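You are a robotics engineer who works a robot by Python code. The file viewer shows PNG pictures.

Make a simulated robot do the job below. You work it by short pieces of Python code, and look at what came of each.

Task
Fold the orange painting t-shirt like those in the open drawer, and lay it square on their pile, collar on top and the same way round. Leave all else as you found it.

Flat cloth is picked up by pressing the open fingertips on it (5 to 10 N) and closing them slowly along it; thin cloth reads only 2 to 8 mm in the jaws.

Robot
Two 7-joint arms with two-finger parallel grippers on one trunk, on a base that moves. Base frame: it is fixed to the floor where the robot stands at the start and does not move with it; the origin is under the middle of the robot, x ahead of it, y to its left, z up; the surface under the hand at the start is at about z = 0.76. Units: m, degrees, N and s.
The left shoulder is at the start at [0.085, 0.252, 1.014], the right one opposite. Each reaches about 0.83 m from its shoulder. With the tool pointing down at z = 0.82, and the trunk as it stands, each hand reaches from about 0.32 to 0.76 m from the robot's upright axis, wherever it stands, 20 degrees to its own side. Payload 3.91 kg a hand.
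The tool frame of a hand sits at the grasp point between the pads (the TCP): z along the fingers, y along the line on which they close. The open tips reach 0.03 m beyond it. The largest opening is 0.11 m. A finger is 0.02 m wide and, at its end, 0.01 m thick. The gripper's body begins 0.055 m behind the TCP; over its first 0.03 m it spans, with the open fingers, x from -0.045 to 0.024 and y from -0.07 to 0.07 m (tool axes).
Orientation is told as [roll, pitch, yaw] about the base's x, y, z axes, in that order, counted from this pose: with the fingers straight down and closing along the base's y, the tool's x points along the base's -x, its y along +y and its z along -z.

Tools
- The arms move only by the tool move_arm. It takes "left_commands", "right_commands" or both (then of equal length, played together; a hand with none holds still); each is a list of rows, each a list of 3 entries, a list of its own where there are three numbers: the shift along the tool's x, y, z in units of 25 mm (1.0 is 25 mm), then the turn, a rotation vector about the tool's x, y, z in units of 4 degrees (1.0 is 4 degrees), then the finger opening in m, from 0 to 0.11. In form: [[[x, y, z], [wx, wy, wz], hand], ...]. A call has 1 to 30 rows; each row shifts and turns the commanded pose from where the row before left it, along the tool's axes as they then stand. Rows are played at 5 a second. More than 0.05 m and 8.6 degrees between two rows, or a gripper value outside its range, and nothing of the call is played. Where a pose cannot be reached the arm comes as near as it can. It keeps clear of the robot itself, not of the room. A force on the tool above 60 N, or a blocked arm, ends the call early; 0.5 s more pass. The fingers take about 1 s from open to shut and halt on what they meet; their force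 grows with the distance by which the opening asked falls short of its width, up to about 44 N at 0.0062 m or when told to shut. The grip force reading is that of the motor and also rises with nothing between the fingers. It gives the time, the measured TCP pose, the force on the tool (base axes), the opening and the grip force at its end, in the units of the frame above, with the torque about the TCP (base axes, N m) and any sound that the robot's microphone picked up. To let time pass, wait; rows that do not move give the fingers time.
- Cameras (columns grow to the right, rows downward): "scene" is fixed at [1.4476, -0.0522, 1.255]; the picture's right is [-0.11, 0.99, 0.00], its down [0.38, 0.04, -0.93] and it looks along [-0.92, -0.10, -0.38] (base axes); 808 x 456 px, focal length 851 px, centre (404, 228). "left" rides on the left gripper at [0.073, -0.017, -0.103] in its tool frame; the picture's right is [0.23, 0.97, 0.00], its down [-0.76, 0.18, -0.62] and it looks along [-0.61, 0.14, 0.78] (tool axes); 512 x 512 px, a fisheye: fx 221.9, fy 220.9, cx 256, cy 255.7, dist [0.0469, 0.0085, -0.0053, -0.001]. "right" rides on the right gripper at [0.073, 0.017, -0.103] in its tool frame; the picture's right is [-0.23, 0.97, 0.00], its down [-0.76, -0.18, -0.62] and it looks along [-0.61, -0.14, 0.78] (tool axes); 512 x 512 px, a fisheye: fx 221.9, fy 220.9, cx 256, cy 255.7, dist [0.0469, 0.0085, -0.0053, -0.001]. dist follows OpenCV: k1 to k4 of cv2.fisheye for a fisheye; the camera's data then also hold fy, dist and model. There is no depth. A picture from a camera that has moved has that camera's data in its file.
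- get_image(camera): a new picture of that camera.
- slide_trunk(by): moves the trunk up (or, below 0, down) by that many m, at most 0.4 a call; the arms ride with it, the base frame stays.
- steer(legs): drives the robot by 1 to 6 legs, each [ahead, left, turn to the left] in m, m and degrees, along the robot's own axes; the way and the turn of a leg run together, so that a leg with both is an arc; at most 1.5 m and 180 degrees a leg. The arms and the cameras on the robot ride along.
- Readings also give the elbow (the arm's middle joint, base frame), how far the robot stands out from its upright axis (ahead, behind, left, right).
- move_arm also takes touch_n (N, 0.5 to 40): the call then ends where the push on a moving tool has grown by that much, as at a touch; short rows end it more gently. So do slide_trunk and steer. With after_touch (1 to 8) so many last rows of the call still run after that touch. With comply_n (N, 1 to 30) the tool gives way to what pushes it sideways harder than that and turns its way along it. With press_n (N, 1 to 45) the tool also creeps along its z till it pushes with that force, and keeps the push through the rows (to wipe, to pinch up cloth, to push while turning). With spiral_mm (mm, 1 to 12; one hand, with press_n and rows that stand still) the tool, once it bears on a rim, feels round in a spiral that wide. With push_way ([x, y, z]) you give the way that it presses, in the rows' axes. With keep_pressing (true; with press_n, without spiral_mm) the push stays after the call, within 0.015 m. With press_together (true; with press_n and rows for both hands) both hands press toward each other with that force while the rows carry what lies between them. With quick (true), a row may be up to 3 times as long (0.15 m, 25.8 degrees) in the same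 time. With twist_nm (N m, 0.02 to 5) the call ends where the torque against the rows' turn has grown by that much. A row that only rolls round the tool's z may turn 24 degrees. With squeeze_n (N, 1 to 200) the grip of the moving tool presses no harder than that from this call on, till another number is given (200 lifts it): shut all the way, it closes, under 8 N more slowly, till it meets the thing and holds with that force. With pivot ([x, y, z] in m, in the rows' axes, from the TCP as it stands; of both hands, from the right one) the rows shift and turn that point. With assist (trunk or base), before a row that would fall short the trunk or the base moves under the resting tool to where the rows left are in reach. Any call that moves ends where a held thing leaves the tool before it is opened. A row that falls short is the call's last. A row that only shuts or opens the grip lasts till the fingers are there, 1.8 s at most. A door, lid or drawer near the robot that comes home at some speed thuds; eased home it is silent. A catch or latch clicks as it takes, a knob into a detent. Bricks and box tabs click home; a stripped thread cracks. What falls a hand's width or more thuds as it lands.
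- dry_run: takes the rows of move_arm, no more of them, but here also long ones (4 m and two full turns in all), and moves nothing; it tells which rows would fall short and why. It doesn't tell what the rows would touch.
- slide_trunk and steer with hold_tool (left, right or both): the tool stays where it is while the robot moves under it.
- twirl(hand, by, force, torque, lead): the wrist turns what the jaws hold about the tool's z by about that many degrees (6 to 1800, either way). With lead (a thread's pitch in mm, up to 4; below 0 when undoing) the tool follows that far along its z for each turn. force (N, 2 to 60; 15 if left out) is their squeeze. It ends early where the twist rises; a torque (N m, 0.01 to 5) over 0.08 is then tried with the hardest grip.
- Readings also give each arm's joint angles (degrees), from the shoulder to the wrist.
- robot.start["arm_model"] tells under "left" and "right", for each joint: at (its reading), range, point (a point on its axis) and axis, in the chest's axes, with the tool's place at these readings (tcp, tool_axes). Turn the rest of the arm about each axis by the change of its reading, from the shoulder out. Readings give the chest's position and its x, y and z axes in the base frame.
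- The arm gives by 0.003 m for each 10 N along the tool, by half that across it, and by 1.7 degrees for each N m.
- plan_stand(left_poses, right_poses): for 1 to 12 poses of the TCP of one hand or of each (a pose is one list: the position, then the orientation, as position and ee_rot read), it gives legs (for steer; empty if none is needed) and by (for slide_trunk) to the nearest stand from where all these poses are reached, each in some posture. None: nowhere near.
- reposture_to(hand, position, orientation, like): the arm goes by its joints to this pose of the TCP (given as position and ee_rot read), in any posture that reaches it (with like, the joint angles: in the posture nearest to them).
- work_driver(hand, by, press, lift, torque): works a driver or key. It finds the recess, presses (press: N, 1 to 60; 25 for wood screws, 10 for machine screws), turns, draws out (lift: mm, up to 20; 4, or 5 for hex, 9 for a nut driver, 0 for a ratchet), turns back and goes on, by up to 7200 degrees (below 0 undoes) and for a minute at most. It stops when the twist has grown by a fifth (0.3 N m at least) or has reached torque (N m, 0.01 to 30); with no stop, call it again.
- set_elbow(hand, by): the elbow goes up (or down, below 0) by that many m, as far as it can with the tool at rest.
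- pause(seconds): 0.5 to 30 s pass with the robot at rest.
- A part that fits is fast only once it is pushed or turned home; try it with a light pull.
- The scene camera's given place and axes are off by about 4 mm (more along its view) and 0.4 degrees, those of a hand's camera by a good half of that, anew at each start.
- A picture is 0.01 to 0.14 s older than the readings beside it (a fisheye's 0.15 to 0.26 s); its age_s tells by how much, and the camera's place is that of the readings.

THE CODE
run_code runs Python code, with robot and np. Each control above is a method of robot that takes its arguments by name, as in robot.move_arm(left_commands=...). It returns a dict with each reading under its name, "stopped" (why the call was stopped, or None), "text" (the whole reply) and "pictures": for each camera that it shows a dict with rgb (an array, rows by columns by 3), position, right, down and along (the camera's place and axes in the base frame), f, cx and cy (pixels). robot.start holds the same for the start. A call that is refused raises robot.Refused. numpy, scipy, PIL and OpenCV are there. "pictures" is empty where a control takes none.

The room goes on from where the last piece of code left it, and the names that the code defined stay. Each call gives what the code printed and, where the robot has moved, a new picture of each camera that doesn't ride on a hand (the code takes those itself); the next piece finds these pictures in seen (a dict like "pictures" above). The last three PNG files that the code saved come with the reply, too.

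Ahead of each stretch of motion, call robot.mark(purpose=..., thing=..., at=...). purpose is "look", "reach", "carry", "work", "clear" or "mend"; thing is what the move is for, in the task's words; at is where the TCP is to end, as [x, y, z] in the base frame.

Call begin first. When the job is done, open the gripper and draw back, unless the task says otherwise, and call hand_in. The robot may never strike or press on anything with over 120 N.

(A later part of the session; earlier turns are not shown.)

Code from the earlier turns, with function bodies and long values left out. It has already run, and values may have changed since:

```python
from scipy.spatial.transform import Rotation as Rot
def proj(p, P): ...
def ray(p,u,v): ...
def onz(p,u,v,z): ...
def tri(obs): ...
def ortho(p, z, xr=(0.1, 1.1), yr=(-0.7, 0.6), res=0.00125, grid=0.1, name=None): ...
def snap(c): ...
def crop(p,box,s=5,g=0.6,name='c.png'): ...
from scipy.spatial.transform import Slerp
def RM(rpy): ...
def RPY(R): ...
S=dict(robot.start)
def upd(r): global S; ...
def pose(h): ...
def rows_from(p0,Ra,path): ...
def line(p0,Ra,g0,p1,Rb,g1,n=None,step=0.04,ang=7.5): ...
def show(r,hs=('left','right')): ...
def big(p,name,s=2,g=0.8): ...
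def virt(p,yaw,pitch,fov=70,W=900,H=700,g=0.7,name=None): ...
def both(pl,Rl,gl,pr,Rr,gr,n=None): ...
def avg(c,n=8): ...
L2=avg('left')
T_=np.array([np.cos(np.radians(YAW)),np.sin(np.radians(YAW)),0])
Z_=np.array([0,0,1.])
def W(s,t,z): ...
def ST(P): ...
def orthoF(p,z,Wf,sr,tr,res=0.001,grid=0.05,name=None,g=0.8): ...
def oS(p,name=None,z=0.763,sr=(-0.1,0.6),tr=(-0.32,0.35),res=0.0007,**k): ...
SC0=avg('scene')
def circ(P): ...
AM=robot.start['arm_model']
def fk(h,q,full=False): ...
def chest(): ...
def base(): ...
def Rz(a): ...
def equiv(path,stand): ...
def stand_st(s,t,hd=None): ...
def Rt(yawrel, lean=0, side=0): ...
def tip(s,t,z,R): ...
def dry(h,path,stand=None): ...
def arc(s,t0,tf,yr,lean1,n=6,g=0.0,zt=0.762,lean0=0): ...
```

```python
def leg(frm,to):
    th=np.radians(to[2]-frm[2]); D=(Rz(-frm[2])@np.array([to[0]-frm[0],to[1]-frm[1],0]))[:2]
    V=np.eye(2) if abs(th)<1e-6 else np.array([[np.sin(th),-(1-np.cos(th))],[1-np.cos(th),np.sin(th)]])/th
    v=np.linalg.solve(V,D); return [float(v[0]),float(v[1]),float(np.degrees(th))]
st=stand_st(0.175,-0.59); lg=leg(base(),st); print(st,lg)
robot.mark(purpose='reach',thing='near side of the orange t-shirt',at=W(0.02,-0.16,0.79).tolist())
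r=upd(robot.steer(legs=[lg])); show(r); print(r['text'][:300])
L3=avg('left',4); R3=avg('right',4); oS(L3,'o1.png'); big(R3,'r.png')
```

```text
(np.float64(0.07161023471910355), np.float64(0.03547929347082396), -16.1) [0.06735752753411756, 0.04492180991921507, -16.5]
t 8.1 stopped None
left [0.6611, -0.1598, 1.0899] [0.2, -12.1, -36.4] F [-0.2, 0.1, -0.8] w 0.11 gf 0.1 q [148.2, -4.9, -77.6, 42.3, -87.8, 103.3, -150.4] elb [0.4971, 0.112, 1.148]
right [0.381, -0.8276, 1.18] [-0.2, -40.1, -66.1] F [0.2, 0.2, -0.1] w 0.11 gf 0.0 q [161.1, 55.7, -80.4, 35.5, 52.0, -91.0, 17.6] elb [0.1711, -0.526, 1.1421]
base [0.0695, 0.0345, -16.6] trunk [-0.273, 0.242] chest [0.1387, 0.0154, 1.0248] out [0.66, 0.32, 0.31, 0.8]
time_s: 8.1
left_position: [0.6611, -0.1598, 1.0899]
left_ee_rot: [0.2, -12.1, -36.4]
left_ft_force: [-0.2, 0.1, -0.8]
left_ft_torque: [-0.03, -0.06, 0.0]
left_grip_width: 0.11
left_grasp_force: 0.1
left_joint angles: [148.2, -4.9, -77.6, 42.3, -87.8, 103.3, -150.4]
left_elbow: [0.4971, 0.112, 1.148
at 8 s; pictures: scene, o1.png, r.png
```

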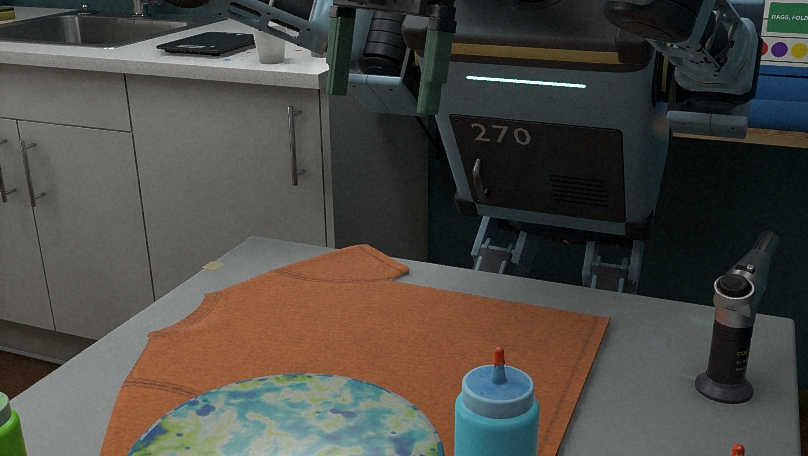

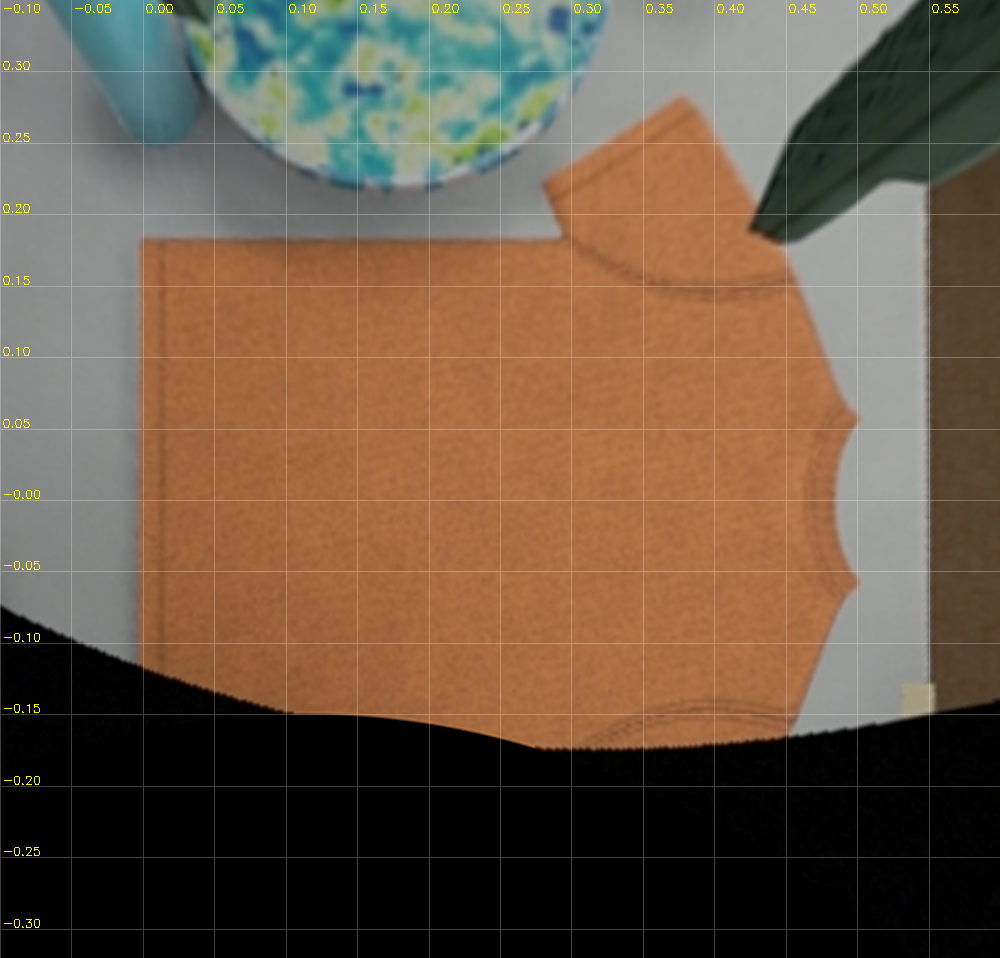

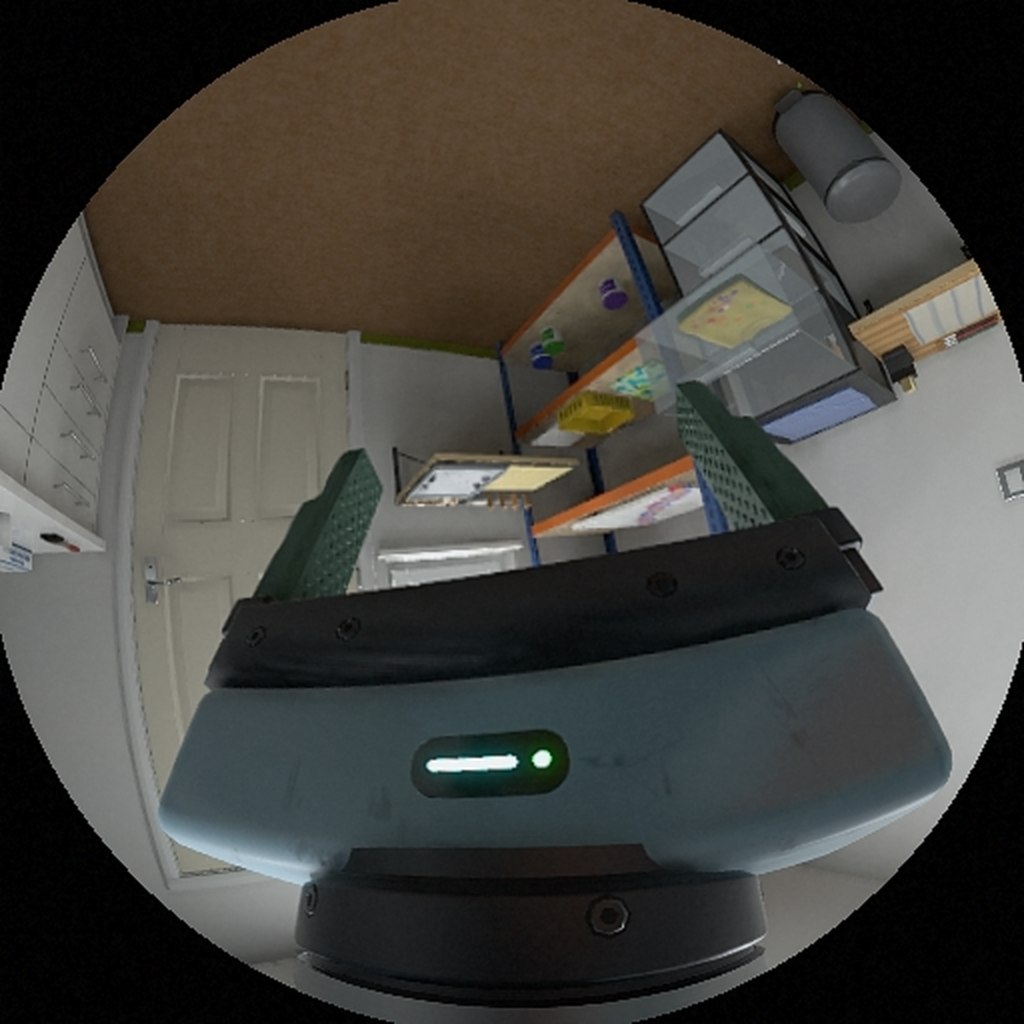

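```python
def smooth(p0,Ra,g0,p1,Rb,g1,n,ctrl=None):
    sl=Slerp([0,1],Rot.from_matrix([Ra,Rb])); out=[]
    p0=np.asarray(p0,float); p1=np.asarray(p1,float); c=(p0+p1)/2 if ctrl is None else np.asarray(ctrl,float)
    for t in np.arange(1,n+1)/n:
        out.append(((1-t)**2*p0+2*t*(1-t)*c+t*t*p1, sl(t).as_matrix(), g0+(g1-g0)*t))
    return out
def cmds(L=None,Rr=None):
    c={}
    if L: c['left_commands']=rows_from(*pose('left'),L)
    if Rr: c['right_commands']=rows_from(*pose('right'),Rr)
    for k,v in c.items():
        ms=max(np.linalg.norm(x[0])*0.025 for x in v); ma=max(np.linalg.norm(x[1])*4 for x in v)
        if ms>0.05 or ma>8.6: print('TOO BIG',k,ms,ma)
    return c
def go(c,check=True,**k):
    if check:
        t=robot.dry_run(**c)['text']
        if 'short' in t: print('NOT PLAYED',t); return None
    r=upd(robot.move_arm(**c,**k)); show(r); 
    for h in('left','right'): print(h,'tip ST',ST(pose(h)[0]+0.03*pose(h)[1][:,2]).round(4))
    ex=[l for l in r['text'].split('\n') if l.split(':')[0] not in robot.start]
    if ex: print(ex)
    return r
pl=W(0.018,-0.158,0.825); pr=W(0.362,-0.226,0.825)
L=smooth(*pose('left'),0.11,pl,Rt(90),0.034,19)
Rr=smooth(*pose('right'),0.11,pr,Rt(90),0.036,19,ctrl=W(0.55,-0.2,0.98))
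robot.mark(purpose='reach',thing='near hem corner and near sleeve of the orange t-shirt',at=pl.tolist())
r=go(cmds(L,Rr))
if r:
    L4=avg('left',3); R4=avg('right',3); big(L4,'l.png'); big(R4,'r.png')
```

```text
t 12.4 stopped None
left [0.5303, 0.0666, 0.8247] [-0.1, -0.1, 73.8] F [0.4, -0.2, -0.4] w 0.034 gf 0.0 q [126.5, 43.1, -91.4, 123.6, -89.4, 89.2, -9.2] elb [0.537, 0.3752, 1.019]
right [0.369, -0.2454, 0.8247] [0.0, 0.1, 74.1] F [-0.2, -0.1, 0.0] w 0.036 gf 0.0 q [125.7, 50.5, -90.4, 137.9, 90.3, -89.9, -3.2] elb [0.2398, -0.525, 1.016]
base [0.0698, 0.0347, -16.6] trunk [-0.273, 0.242] chest [0.1388, 0.0157, 1.0249] out [0.48, 0.32, 0.52, 0.56]
left tip ST [ 0.0178 -0.1579  0.7947]
right tip ST [ 0.3624 -0.2264  0.7947]
["left joints allow a turn about the tool's z of: [160.0, -180.0]", "right joints allow a turn about the tool's z of: [170.0, -170.0]"]
at 12 s; pictures: scene, l.png, r.png
```

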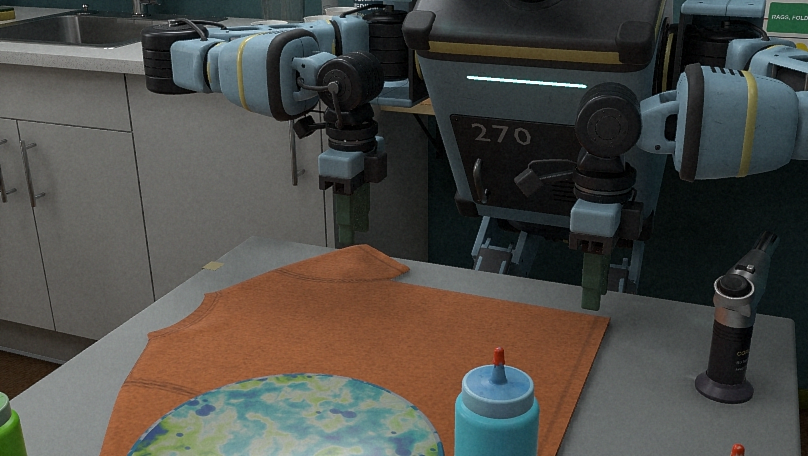

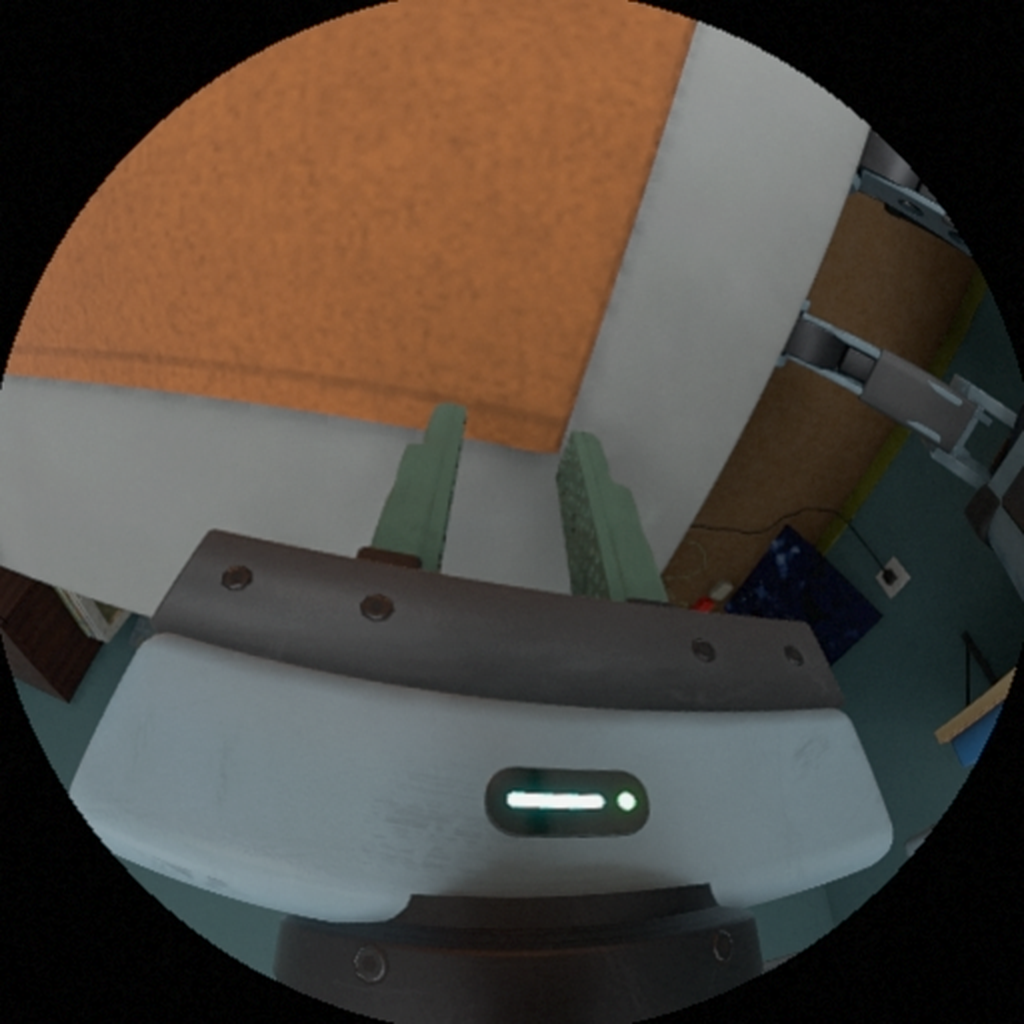

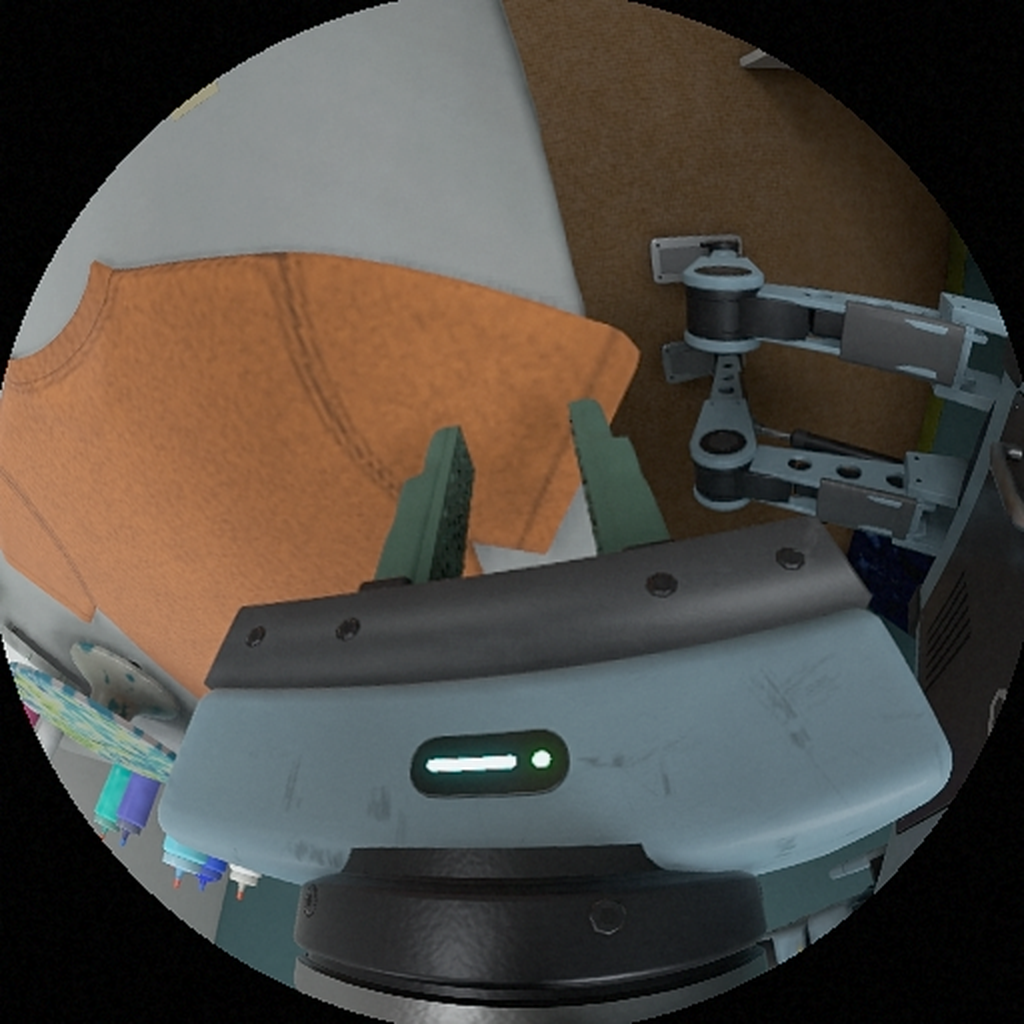

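```python
print('knob',tri([(L2,808/2,322/2),(SC0,1470/2,570/2)]),'tip',tri([(L2,905/2,243/2),(SC0,1540/2,468/2)]),'switch',tri([(L2,838/2,306/2),(SC0,1492/2,537/2)]))
TOR=np.array([[0.589,0.236,0.91],[0.62,0.215,0.905],[0.66,0.195,0.90]])
def ik(h,q,p,R,c=None,C=None,zel=None,it=60):
    if c is None: c,C=chest()
    q=np.array(q,float); lo,hi=np.array(AM[h]['range']).T
    pt=C.T@(p-c); Rtg=C.T@R
    for _ in range(it):
        x,A,P,ax=fk(h,q,True)
        e=np.r_[pt-x,0.3*Rot.from_matrix(Rtg@A.T).as_rotvec()]
        J=np.vstack([np.cross(ax,x-P).T,0.3*ax.T])
        if zel is not None:
            Je=np.zeros(7); Je[:3]=(np.cross(ax[:3],P[3]-P[:3])@C.T)[:,2]
            J=np.vstack([J,0.2*Je]); e=np.r_[e,0.2*(zel-(c+C@P[3])[2])]
        dq=J.T@np.linalg.solve(J@J.T+1e-4*np.eye(len(e)),e)
        q=np.clip(q+np.clip(np.degrees(dq),-8,8),lo,hi)
    x,A,P,ax=fk(h,q,True)
    return q,np.linalg.norm(pt-x),c+P@C.T
def segd(a,b,X):
    t=np.clip((X-a)@(b-a)/((b-a)@(b-a)),0,1); return np.linalg.norm(X-(a+t[:,None]*(b-a)),axis=1).min()
for zel in (None,1.08):
  q=S['left_joint angles']
  for p_,R_,g in arc(0.018,-0.141,-0.097,90,-30):
    q,e,P=ik('left',q,p_,R_,zel=zel); print(zel,q.round(0),round(e,4),'elb',P[3].round(3),'wr',P[5].round(3),'d',round(segd(P[3],P[5],TOR),3))
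oS(L4,'o1.png',sr=(-0.06,0.2),tr=(-0.28,-0.02),res=0.0004,grid=0.02); oS(R4,'o2.png',sr=(0.24,0.56),tr=(-0.3,-0.02),res=0.0004,grid=0.02);
```

```text
knob (array([0.6679, 0.1867, 0.8885]), array([0.0009, 0.0009])) tip (array([0.5906, 0.2358, 0.9113]), array([0.0028, 0.0028])) switch (array([0.6483, 0.2012, 0.8982]), array([0.0002, 0.0002]))
None [123.  42. -94. 120. -94.  86. -12.] 0.0 elb [0.539 0.37  1.003] wr [0.547 0.062 0.982] d 0.096
None [125.  41. -92. 114. -86.  90. -16.] 0.0 elb [0.542 0.362 1.012] wr [0.571 0.055 1.001] d 0.103
None [126.  38. -91. 107. -80.  93. -21.] 0.0 elb [0.546 0.348 1.017] wr [0.604 0.045 1.014] d 0.108
None [126.  35. -91.  97. -76.  97. -27.] 0.0 elb [0.552 0.328 1.018] wr [0.644 0.034 1.017] d 0.108
None [125.  31. -91.  86. -73. 100. -33.] 0.0 elb [0.556 0.304 1.013] wr [0.682 0.023 1.008] d 0.102
None [123.  26. -92.  75. -71. 103. -39.] 0.0 elb [0.559 0.279 1.004] wr [0.715 0.013 0.988] d 0.091
None [121.  23. -93.  66. -70. 106. -44.] 0.0 elb [0.56  0.258 0.991] wr [0.737 0.007 0.962] d 0.079
1.08 [ 142.   39. -115.  120.  -86.   71.  -12.] 0.0 elb [0.538 0.354 1.08 ] wr [0.547 0.062 0.982] d 0.132
1.08 [ 141.   38. -112.  114.  -78.   76.  -18.] 0.0 elb [0.538 0.352 1.08 ] wr [0.571 0.055 1.001] d 0.139
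1.08 [ 141.   36. -110.  107.  -71.   81.  -24.] 0.0 elb [0.542 0.34  1.08 ] wr [0.604 0.045 1.014] d 0.144
1.08 [ 140.   33. -110.   97.  -65.   85.  -31.] 0.0 elb [0.547 0.32  1.08 ] wr [0.644 0.034 1.017] d 0.148
1.08 [ 140.   28. -114.   86.  -59.   87.  -39.] 0.0 elb [0.551 0.293 1.08 ] wr [0.682 0.023 1.008] d 0.149
1.08 [ 140.   22. -120.   75.  -51.   89.  -47.] 0.0 elb [0.554 0.26  1.08 ] wr [0.715 0.013 0.988] d 0.148
1.08 [ 140.   15. -131.   66.  -41.   89.  -55.] 0.0 elb [0.552 0.225 1.08 ] wr [0.737 0.007 0.962] d 0.146
at 12 s; pictures: o1.png, o2.png
```

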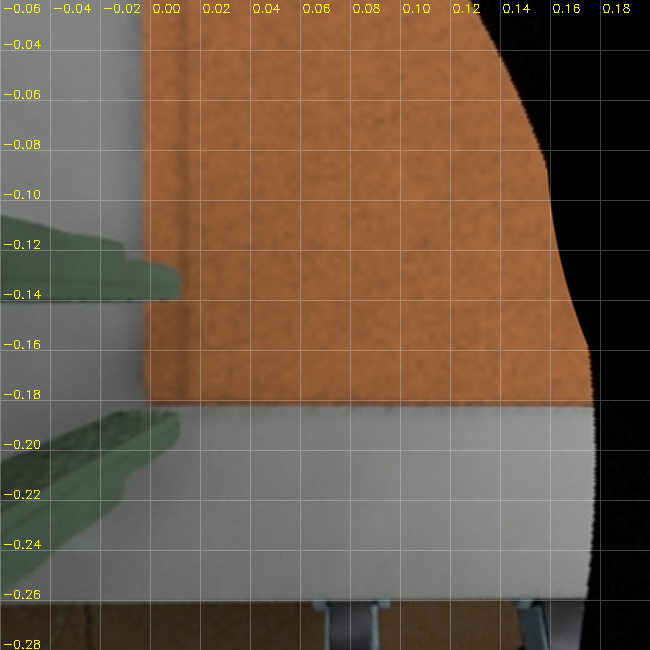

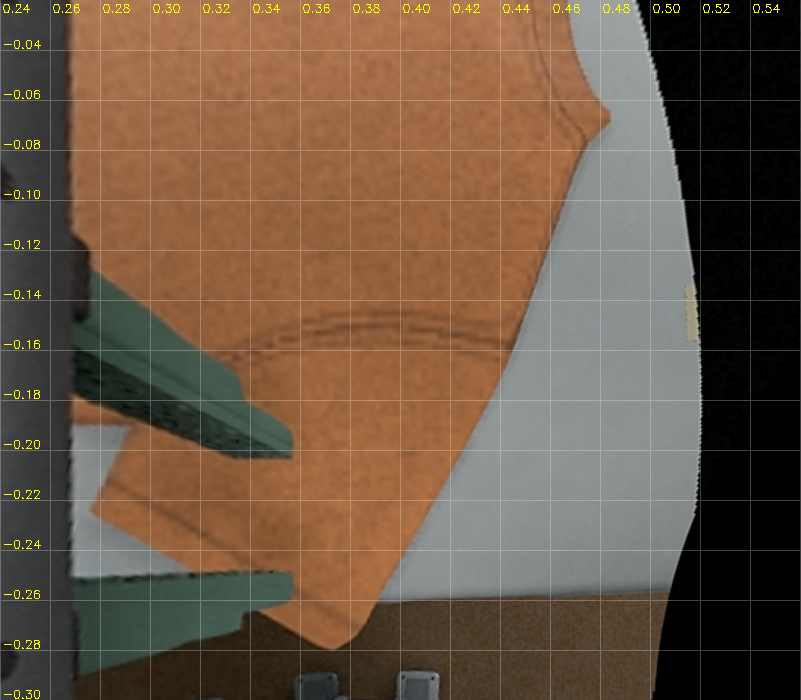

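```python
robot.mark(purpose='reach',thing='near hem corner and near sleeve of the orange t-shirt',at=W(0.016,-0.157,0.793).tolist())
r=upd(robot.set_elbow(hand='left',by=0.05)); show(r,('left',))
L=line(*pose('left'),0.034,W(0.016,-0.157,0.798),Rt(90),0.034,2)
Rr=line(*pose('right'),0.036,W(0.367,-0.230,0.798),Rt(90),0.036,2)
r=go(cmds(L,Rr))
def pinch_path(h,w0,dirv,nwait=6,nclose=8,wend=0.004,frac=0.5):
    p,R=pose(h); out=[(p,R,w0)]*nwait
    for k in range(1,nclose+1):
        w=w0*(1-k/nclose); out.append((p+dirv*frac*(w0-max(w,wend)),R,w))
    return out+[out[-1]]*2
```

```text
t 13.5 stopped None
left [0.5305, 0.0667, 0.8247] [-0.1, -0.2, 73.6] F [-0.1, 0.3, -0.2] w 0.034 gf 0.1 q [137.1, 42.1, -103.7, 123.5, -85.6, 80.6, -9.9] elb [0.5348, 0.371, 1.0641]
base [0.0698, 0.0347, -16.6] trunk [-0.273, 0.242] chest [0.1388, 0.0157, 1.0262] out [0.48, 0.32, 0.52, 0.56]
t 14.4 stopped None
left [0.5318, 0.0678, 0.7986] [0.4, 0.0, 74.1] F [0.3, 0.1, 0.0] w 0.034 gf 0.1 q [133.9, 42.0, -105.2, 122.8, -88.9, 78.8, -9.6] elb [0.5373, 0.3699, 1.0479]
right [0.3639, -0.2488, 0.7984] [-0.1, 0.0, 74.0] F [0.0, -0.4, -0.1] w 0.036 gf 0.1 q [122.9, 51.6, -93.6, 138.7, 85.1, -87.5, -3.3] elb [0.234, -0.5281, 1.004]
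base [0.0698, 0.0347, -16.6] trunk [-0.273, 0.242] chest [0.1386, 0.0157, 1.0262] out [0.49, 0.32, 0.52, 0.56]
left tip ST [ 0.0163 -0.157   0.7686]
right tip ST [ 0.3671 -0.2303  0.7684]
["left joints allow a turn about the tool's z of: [160.0, -180.0]", "right joints allow a turn about the tool's z of: [170.0, -170.0]"]
at 14 s; pictures: scene
```

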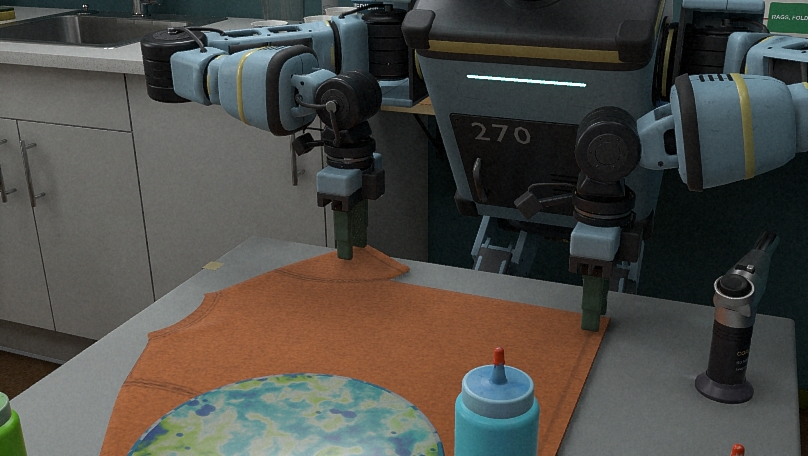

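```python
robot.mark(purpose='work',thing='pinch the near side of the orange t-shirt',at=W(0.016,-0.142,0.792).tolist())
c=cmds(pinch_path('left',0.034,T_,nwait=7),pinch_path('right',0.036,T_,nwait=7))
r=go(c,check=False,press_n=7)
L5=avg('left',3); R5=avg('right',3)
crop(L5,(130,110,380,310),4,0.8,'l.png'); crop(R5,(130,110,380,310),4,0.8,'r.png')
```

```text
t 22.7 stopped None
left [0.545, 0.064, 0.7937] [0.0, 0.0, 74.2] F [-1.4, 0.7, 7.1] w 0.0034 gf 43.6 q [132.9, 41.3, -105.0, 120.0, -89.6, 78.6, -11.4] elb [0.5389, 0.3659, 1.044]
right [0.3785, -0.2527, 0.7899] [0.0, -0.1, 74.0] F [-1.8, 0.3, 6.9] w 0.0041 gf 16.3 q [121.6, 51.0, -93.8, 135.4, 84.0, -86.9, -5.9] elb [0.237, -0.526, 0.999]
base [0.0698, 0.0347, -16.6] trunk [-0.273, 0.242] chest [0.1378, 0.0162, 1.0261] out [0.5, 0.32, 0.52, 0.56]
left tip ST [ 0.0163 -0.1431  0.7637]
right tip ST [ 0.3667 -0.2152  0.7599]
['left_mean force: [-1.42, 0.71, 7.09]', 'right_mean force: [-1.62, 0.31, 7.05]', "left joints allow a turn about the tool's z of: [160.0, -180.0]", "right joints allow a turn about the tool's z of: [180.0, -160.0]"]
at 23 s; pictures: scene, l.png, r.png
```

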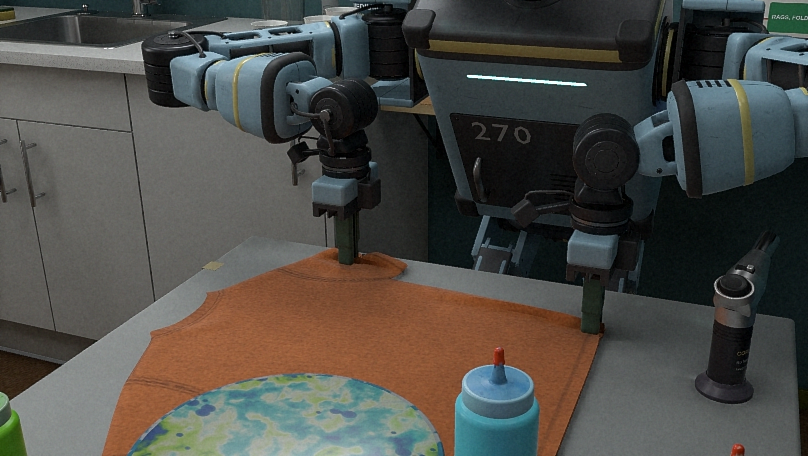

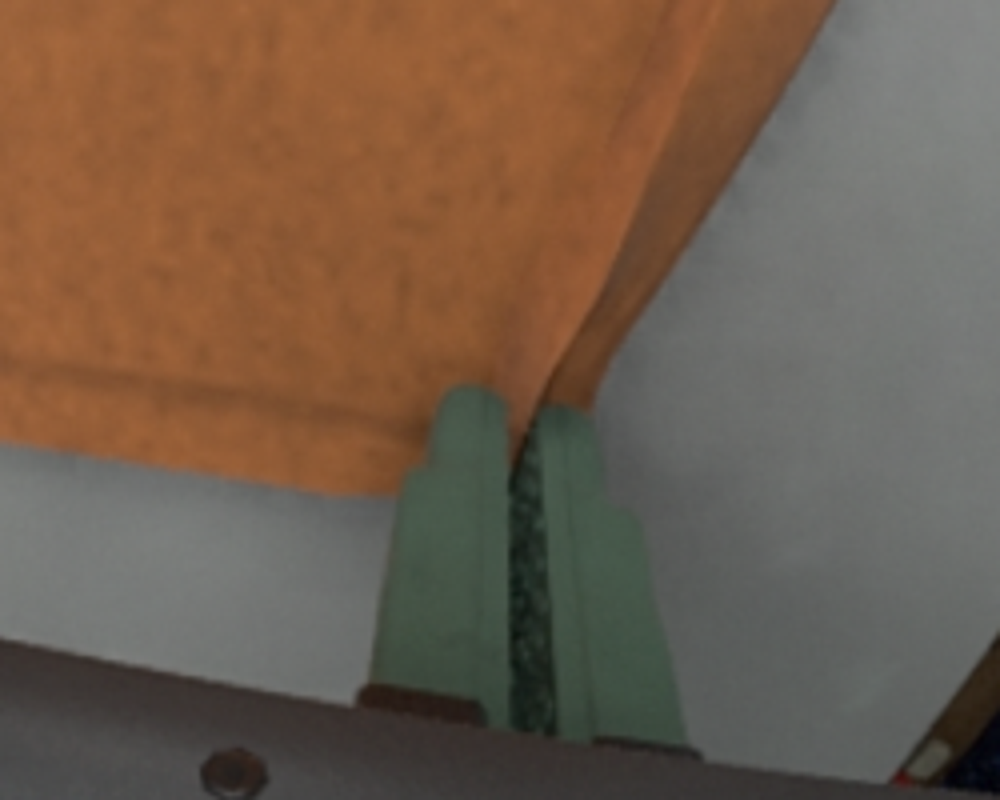

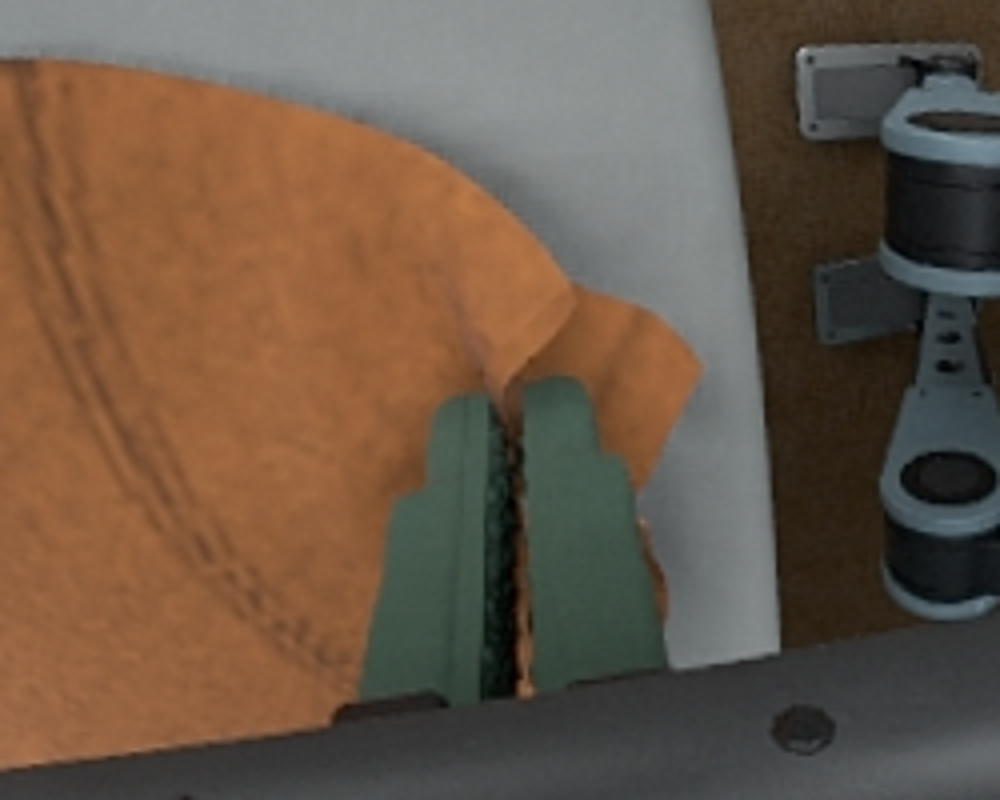

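```python
def tipST(h): p,R=pose(h); return ST(p+0.03*R[:,2])
def foldarc(h,t_end,z_end,hgt,lean1,n,yr=90,s_end=None,g=0.0):
    s0,t0,z0=tipST(h); out=[]
    if s_end is None: s_end=s0
    for a in np.arange(1,n+1)/n:
        b=0.5*a+0.5*(1-np.cos(np.pi*a))/2
        R=Rt(yr,lean1*a)
        out.append((tip(s0+(s_end-s0)*b,t0+(t_end-t0)*b,z0+(z_end-z0)*a+hgt*np.sin(np.pi*a)**0.9 if a<1 else z_end,R),R,g))
    return out
L=foldarc('left',-0.058,0.778,0.036,-30,16); Rr=foldarc('right',0.012,0.776,0.092,-30,16)
for (p_,R_,g),(p2,R2_,g) in zip(L,Rr):
    a=ST(p_+0.03*R_[:,2]); b=ST(p2+0.03*R2_[:,2]); print(a.round(3),round(np.hypot(a[1]+0.097,a[2]-0.764),3),b.round(3),round(np.hypot(b[1]+0.097,b[2]-0.76),3),round(np.linalg.norm(a-b),3))
robot.mark(purpose='work',thing='fold the near side of the orange t-shirt inward',at=L[-1][0].tolist())
r=go(cmds(L,Rr))
if r:
    L6=avg('left',3); R6=avg('right',3); SC=avg('scene',3); big(L6,'l.png'); big(R6,'r.png'); oS(SC,'o1.png')
```

```text
[ 0.016 -0.14   0.773] 0.044 [ 0.367 -0.207  0.782] 0.112 0.357
[ 0.016 -0.136  0.781] 0.043 [ 0.367 -0.197  0.801] 0.108 0.356
[ 0.016 -0.132  0.788] 0.042 [ 0.367 -0.184  0.817] 0.104 0.356
[ 0.016 -0.126  0.794] 0.042 [ 0.367 -0.17   0.831] 0.102 0.355
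[ 0.016 -0.12   0.799] 0.042 [ 0.367 -0.154  0.843] 0.101 0.355
[ 0.016 -0.114  0.803] 0.042 [ 0.367 -0.138  0.852] 0.1 0.355
[ 0.016 -0.107  0.805] 0.043 [ 0.367 -0.12   0.857] 0.1 0.354
[ 0.016 -0.101  0.807] 0.043 [ 0.367 -0.102  0.86 ] 0.1 0.354
[ 0.016 -0.094  0.807] 0.043 [ 0.367 -0.083  0.859] 0.1 0.354
[ 0.016 -0.087  0.806] 0.043 [ 0.367 -0.066  0.856] 0.101 0.355
[ 0.016 -0.081  0.804] 0.043 [ 0.367 -0.049  0.849] 0.101 0.355
[ 0.016 -0.075  0.801] 0.043 [ 0.367 -0.033  0.839] 0.102 0.355
[ 0.016 -0.07   0.797] 0.043 [ 0.367 -0.019  0.827] 0.103 0.355
[ 0.016 -0.065  0.791] 0.042 [ 0.367 -0.007  0.813] 0.105 0.356
[ 0.016 -0.061  0.785] 0.042 [0.367 0.004 0.796] 0.107 0.357
[ 0.016 -0.058  0.778] 0.041 [0.367 0.012 0.776] 0.11 0.357
t 26.4 stopped None
left [0.6415, 0.0361, 0.8017] [30.0, 0.3, 73.9] F [-0.3, 0.2, 0.5] w 0.0034 gf 44.0 q [126.1, 23.2, -100.9, 68.3, -63.8, 101.8, -44.6] elb [0.56, 0.2619, 1.0129]
right [0.6119, -0.3207, 0.7991] [29.9, 0.3, 73.9] F [-0.2, -0.2, -0.4] w 0.0038 gf 15.2 q [122.0, 8.8, -95.6, 30.9, 104.8, -112.2, -66.6] elb [0.396, -0.3461, 0.9918]
base [0.0698, 0.0347, -16.6] trunk [-0.273, 0.242] chest [0.1388, 0.0158, 1.0243] out [0.77, 0.32, 0.43, 0.34]
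left tip ST [ 0.0165 -0.0576  0.7757]
right tip ST [0.3675 0.0129 0.7731]
["left joints allow a turn about the tool's z of: [130.0, -230.0]", "right joints allow a turn about the tool's z of: [240.0, -100.0]"]
at 26 s; pictures: scene, l.png, r.png, o1.png
```

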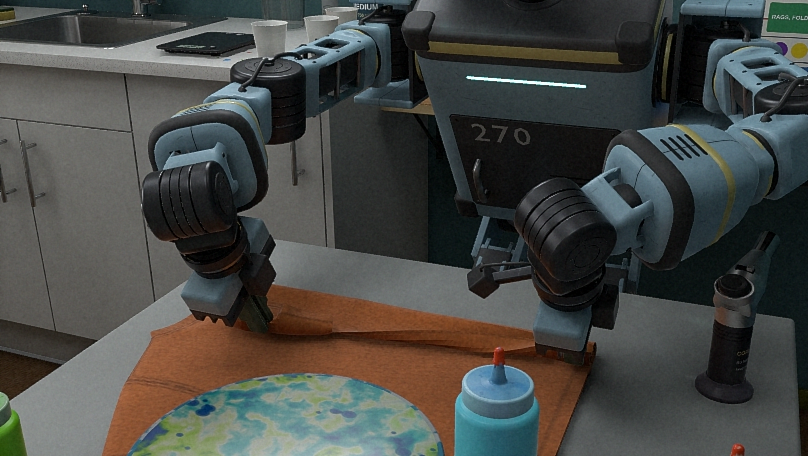

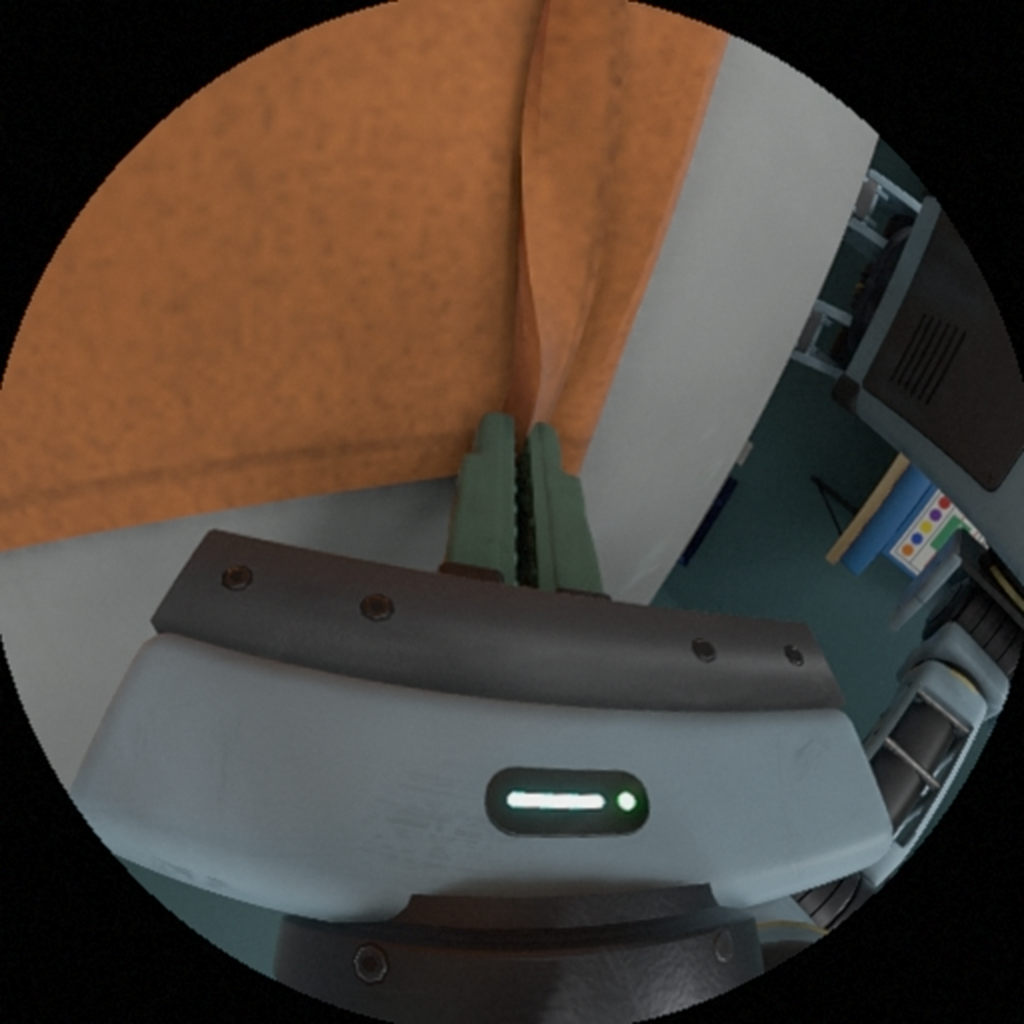

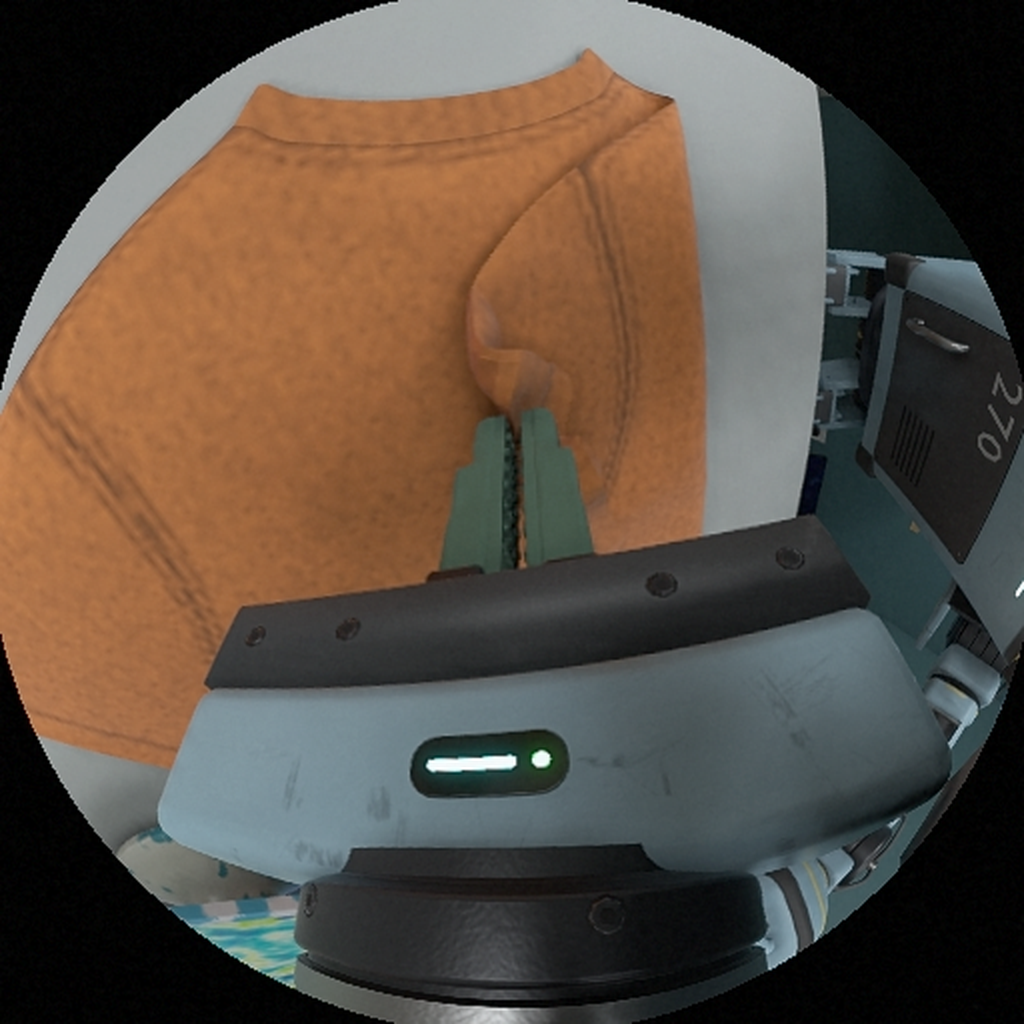

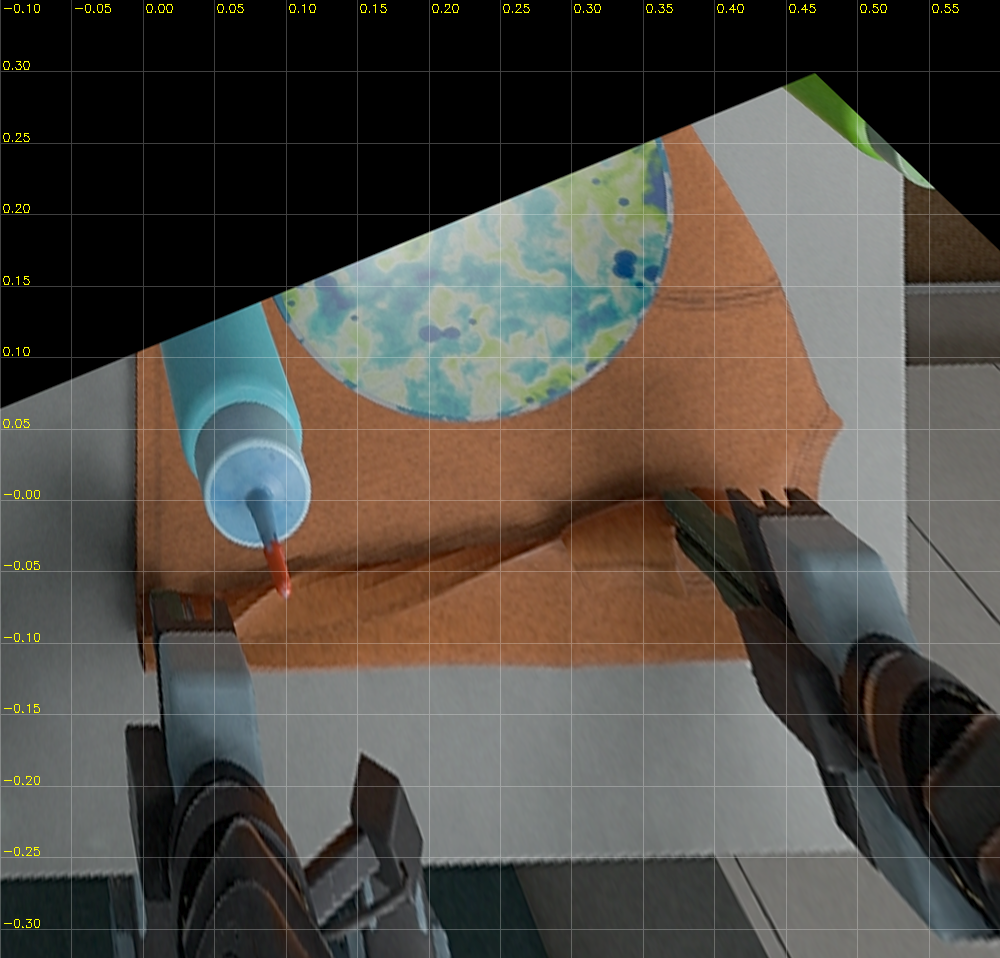

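```python
oS(L6,'o1.png',z=0.768,sr=(-0.06,0.24),tr=(-0.2,0.1),res=0.0004,grid=0.02); oS(R6,'o2.png',z=0.765,sr=(0.24,0.56),tr=(-0.2,0.12),res=0.0004,grid=0.02);
crop(SC,(640,180,808,330),6,0.7,'c1.png')
```

```text
at 26 s; pictures: o1.png, o2.png, c1.png
```

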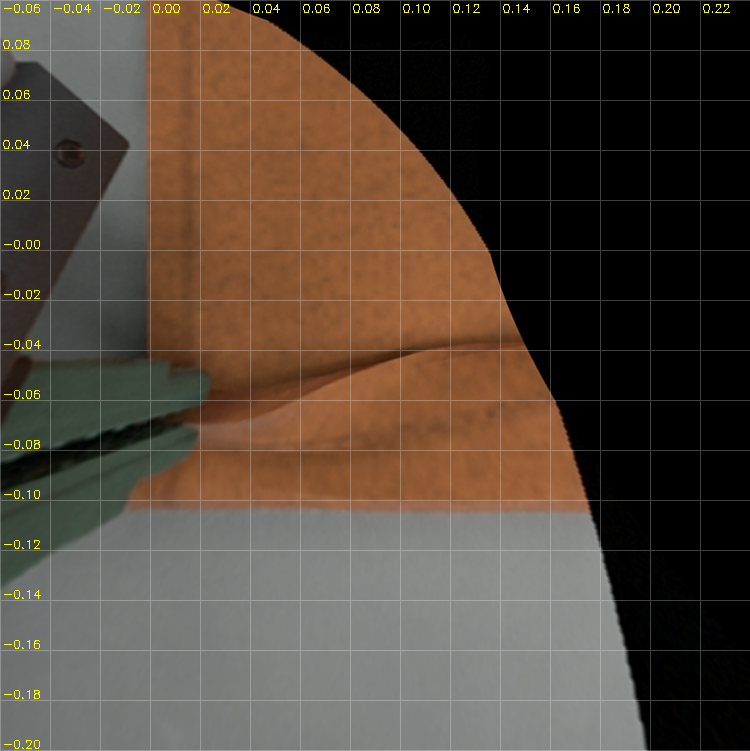

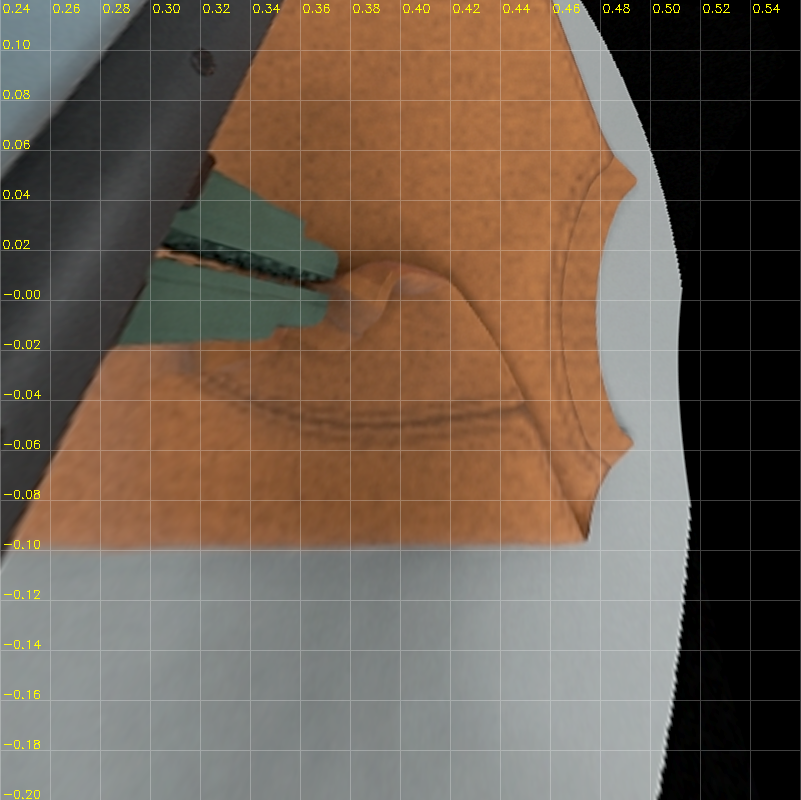

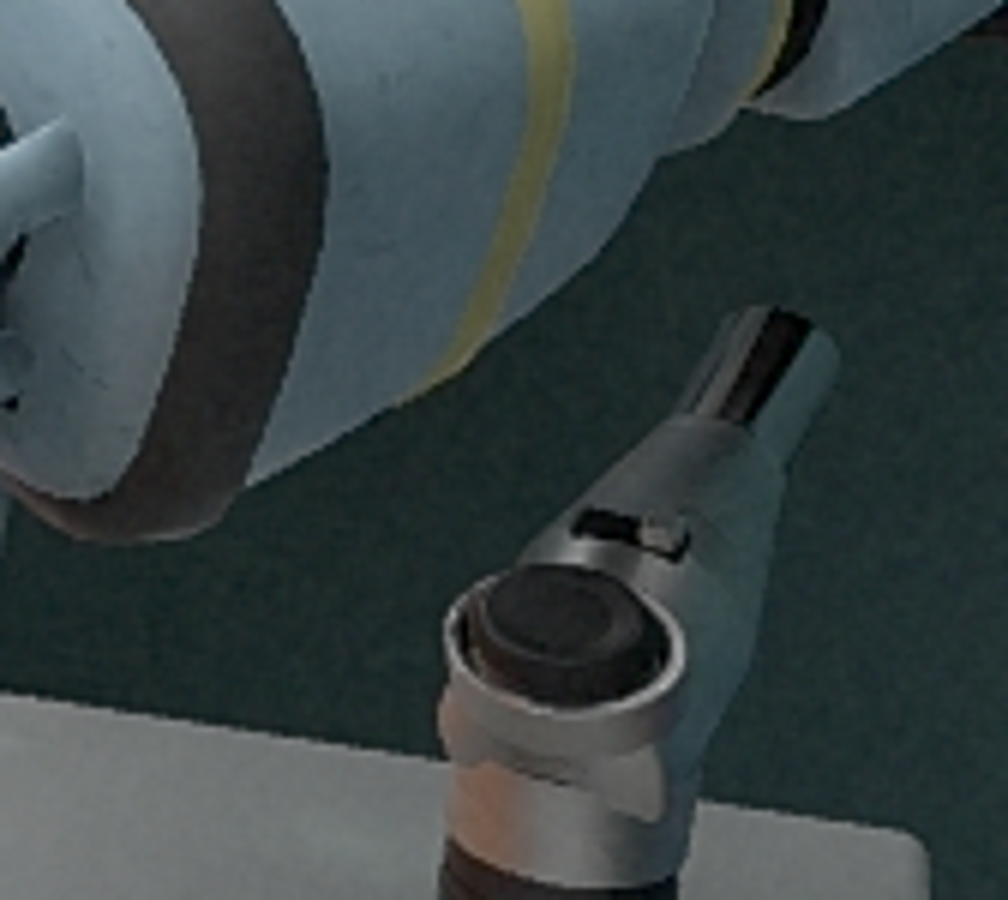

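```python
a=tipST('left'); b=tipST('right')
def tp(s,t,z,lean,g,yr=90): R=Rt(yr,lean); return (tip(s,t,z,R),R,g)
L=[tp(a[0],a[1]+0.006,a[2],-30,0),tp(a[0],a[1]+0.011,a[2],-30,0),tp(a[0],a[1]+0.015,a[2]+0.002,-30,0.014),tp(a[0],a[1]+0.021,a[2]+0.006,-29,0.026),tp(a[0],a[1]+0.027,a[2]+0.012,-27,0.034),
   tp(a[0],a[1]+0.034,a[2]+0.022,-22,0.034),tp(a[0],a[1]+0.042,a[2]+0.04,-15,0.034),tp(a[0],a[1]+0.048,a[2]+0.065,-8,0.034),tp(a[0],a[1]+0.05,a[2]+0.09,-1,0.034)]
Rr=[tp(b[0],b[1],b[2],-30,0),tp(b[0],b[1],b[2],-30,0),tp(b[0],b[1]+0.004,b[2]+0.002,-29,0.014),tp(b[0],b[1]+0.010,b[2]+0.006,-27,0.026),tp(b[0],b[1]+0.018,b[2]+0.012,-23,0.034),
   tp(b[0],b[1]+0.028,b[2]+0.022,-17,0.034),tp(b[0],b[1]+0.038,b[2]+0.04,-10,0.034),tp(b[0],b[1]+0.044,b[2]+0.065,-4,0.034),tp(b[0],b[1]+0.046,b[2]+0.09,0,0.034)]
robot.mark(purpose='clear',thing='near side of the orange t-shirt',at=L[-1][0].tolist())
r=go(cmds(L,Rr))
if r:
    L7=avg('left',3); R7=avg('right',3); SC=avg('scene',3); big(L7,'l.png'); big(R7,'r.png'); oS(SC,'o1.png')
```

```text
t 28.7 stopped None
left [0.6756, 0.0264, 0.8947] [0.8, -0.1, 73.9] F [0.2, 0.0, -0.4] w 0.0338 gf 0.1 q [139.7, 30.2, -99.6, 85.4, -76.7, 89.5, -35.5] elb [0.5479, 0.305, 1.0839]
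right [0.6416, -0.3304, 0.8937] [0.2, -0.3, 73.7] F [0.4, -0.2, -0.3] w 0.0336 gf 0.0 q [134.2, 24.7, -93.7, 64.8, 97.8, -93.7, -50.1] elb [0.349, -0.4258, 1.06]
base [0.0697, 0.0347, -16.6] trunk [-0.273, 0.242] chest [0.1391, 0.0156, 1.0236] out [0.7, 0.32, 0.47, 0.44]
left tip ST [ 0.0162 -0.0076  0.8647]
right tip ST [0.3683 0.059  0.8637]
["left joints allow a turn about the tool's z of: [130.0, -220.0]", "right joints allow a turn about the tool's z of: [220.0, -120.0]"]
at 29 s; pictures: scene, l.png, r.png, o1.png
```

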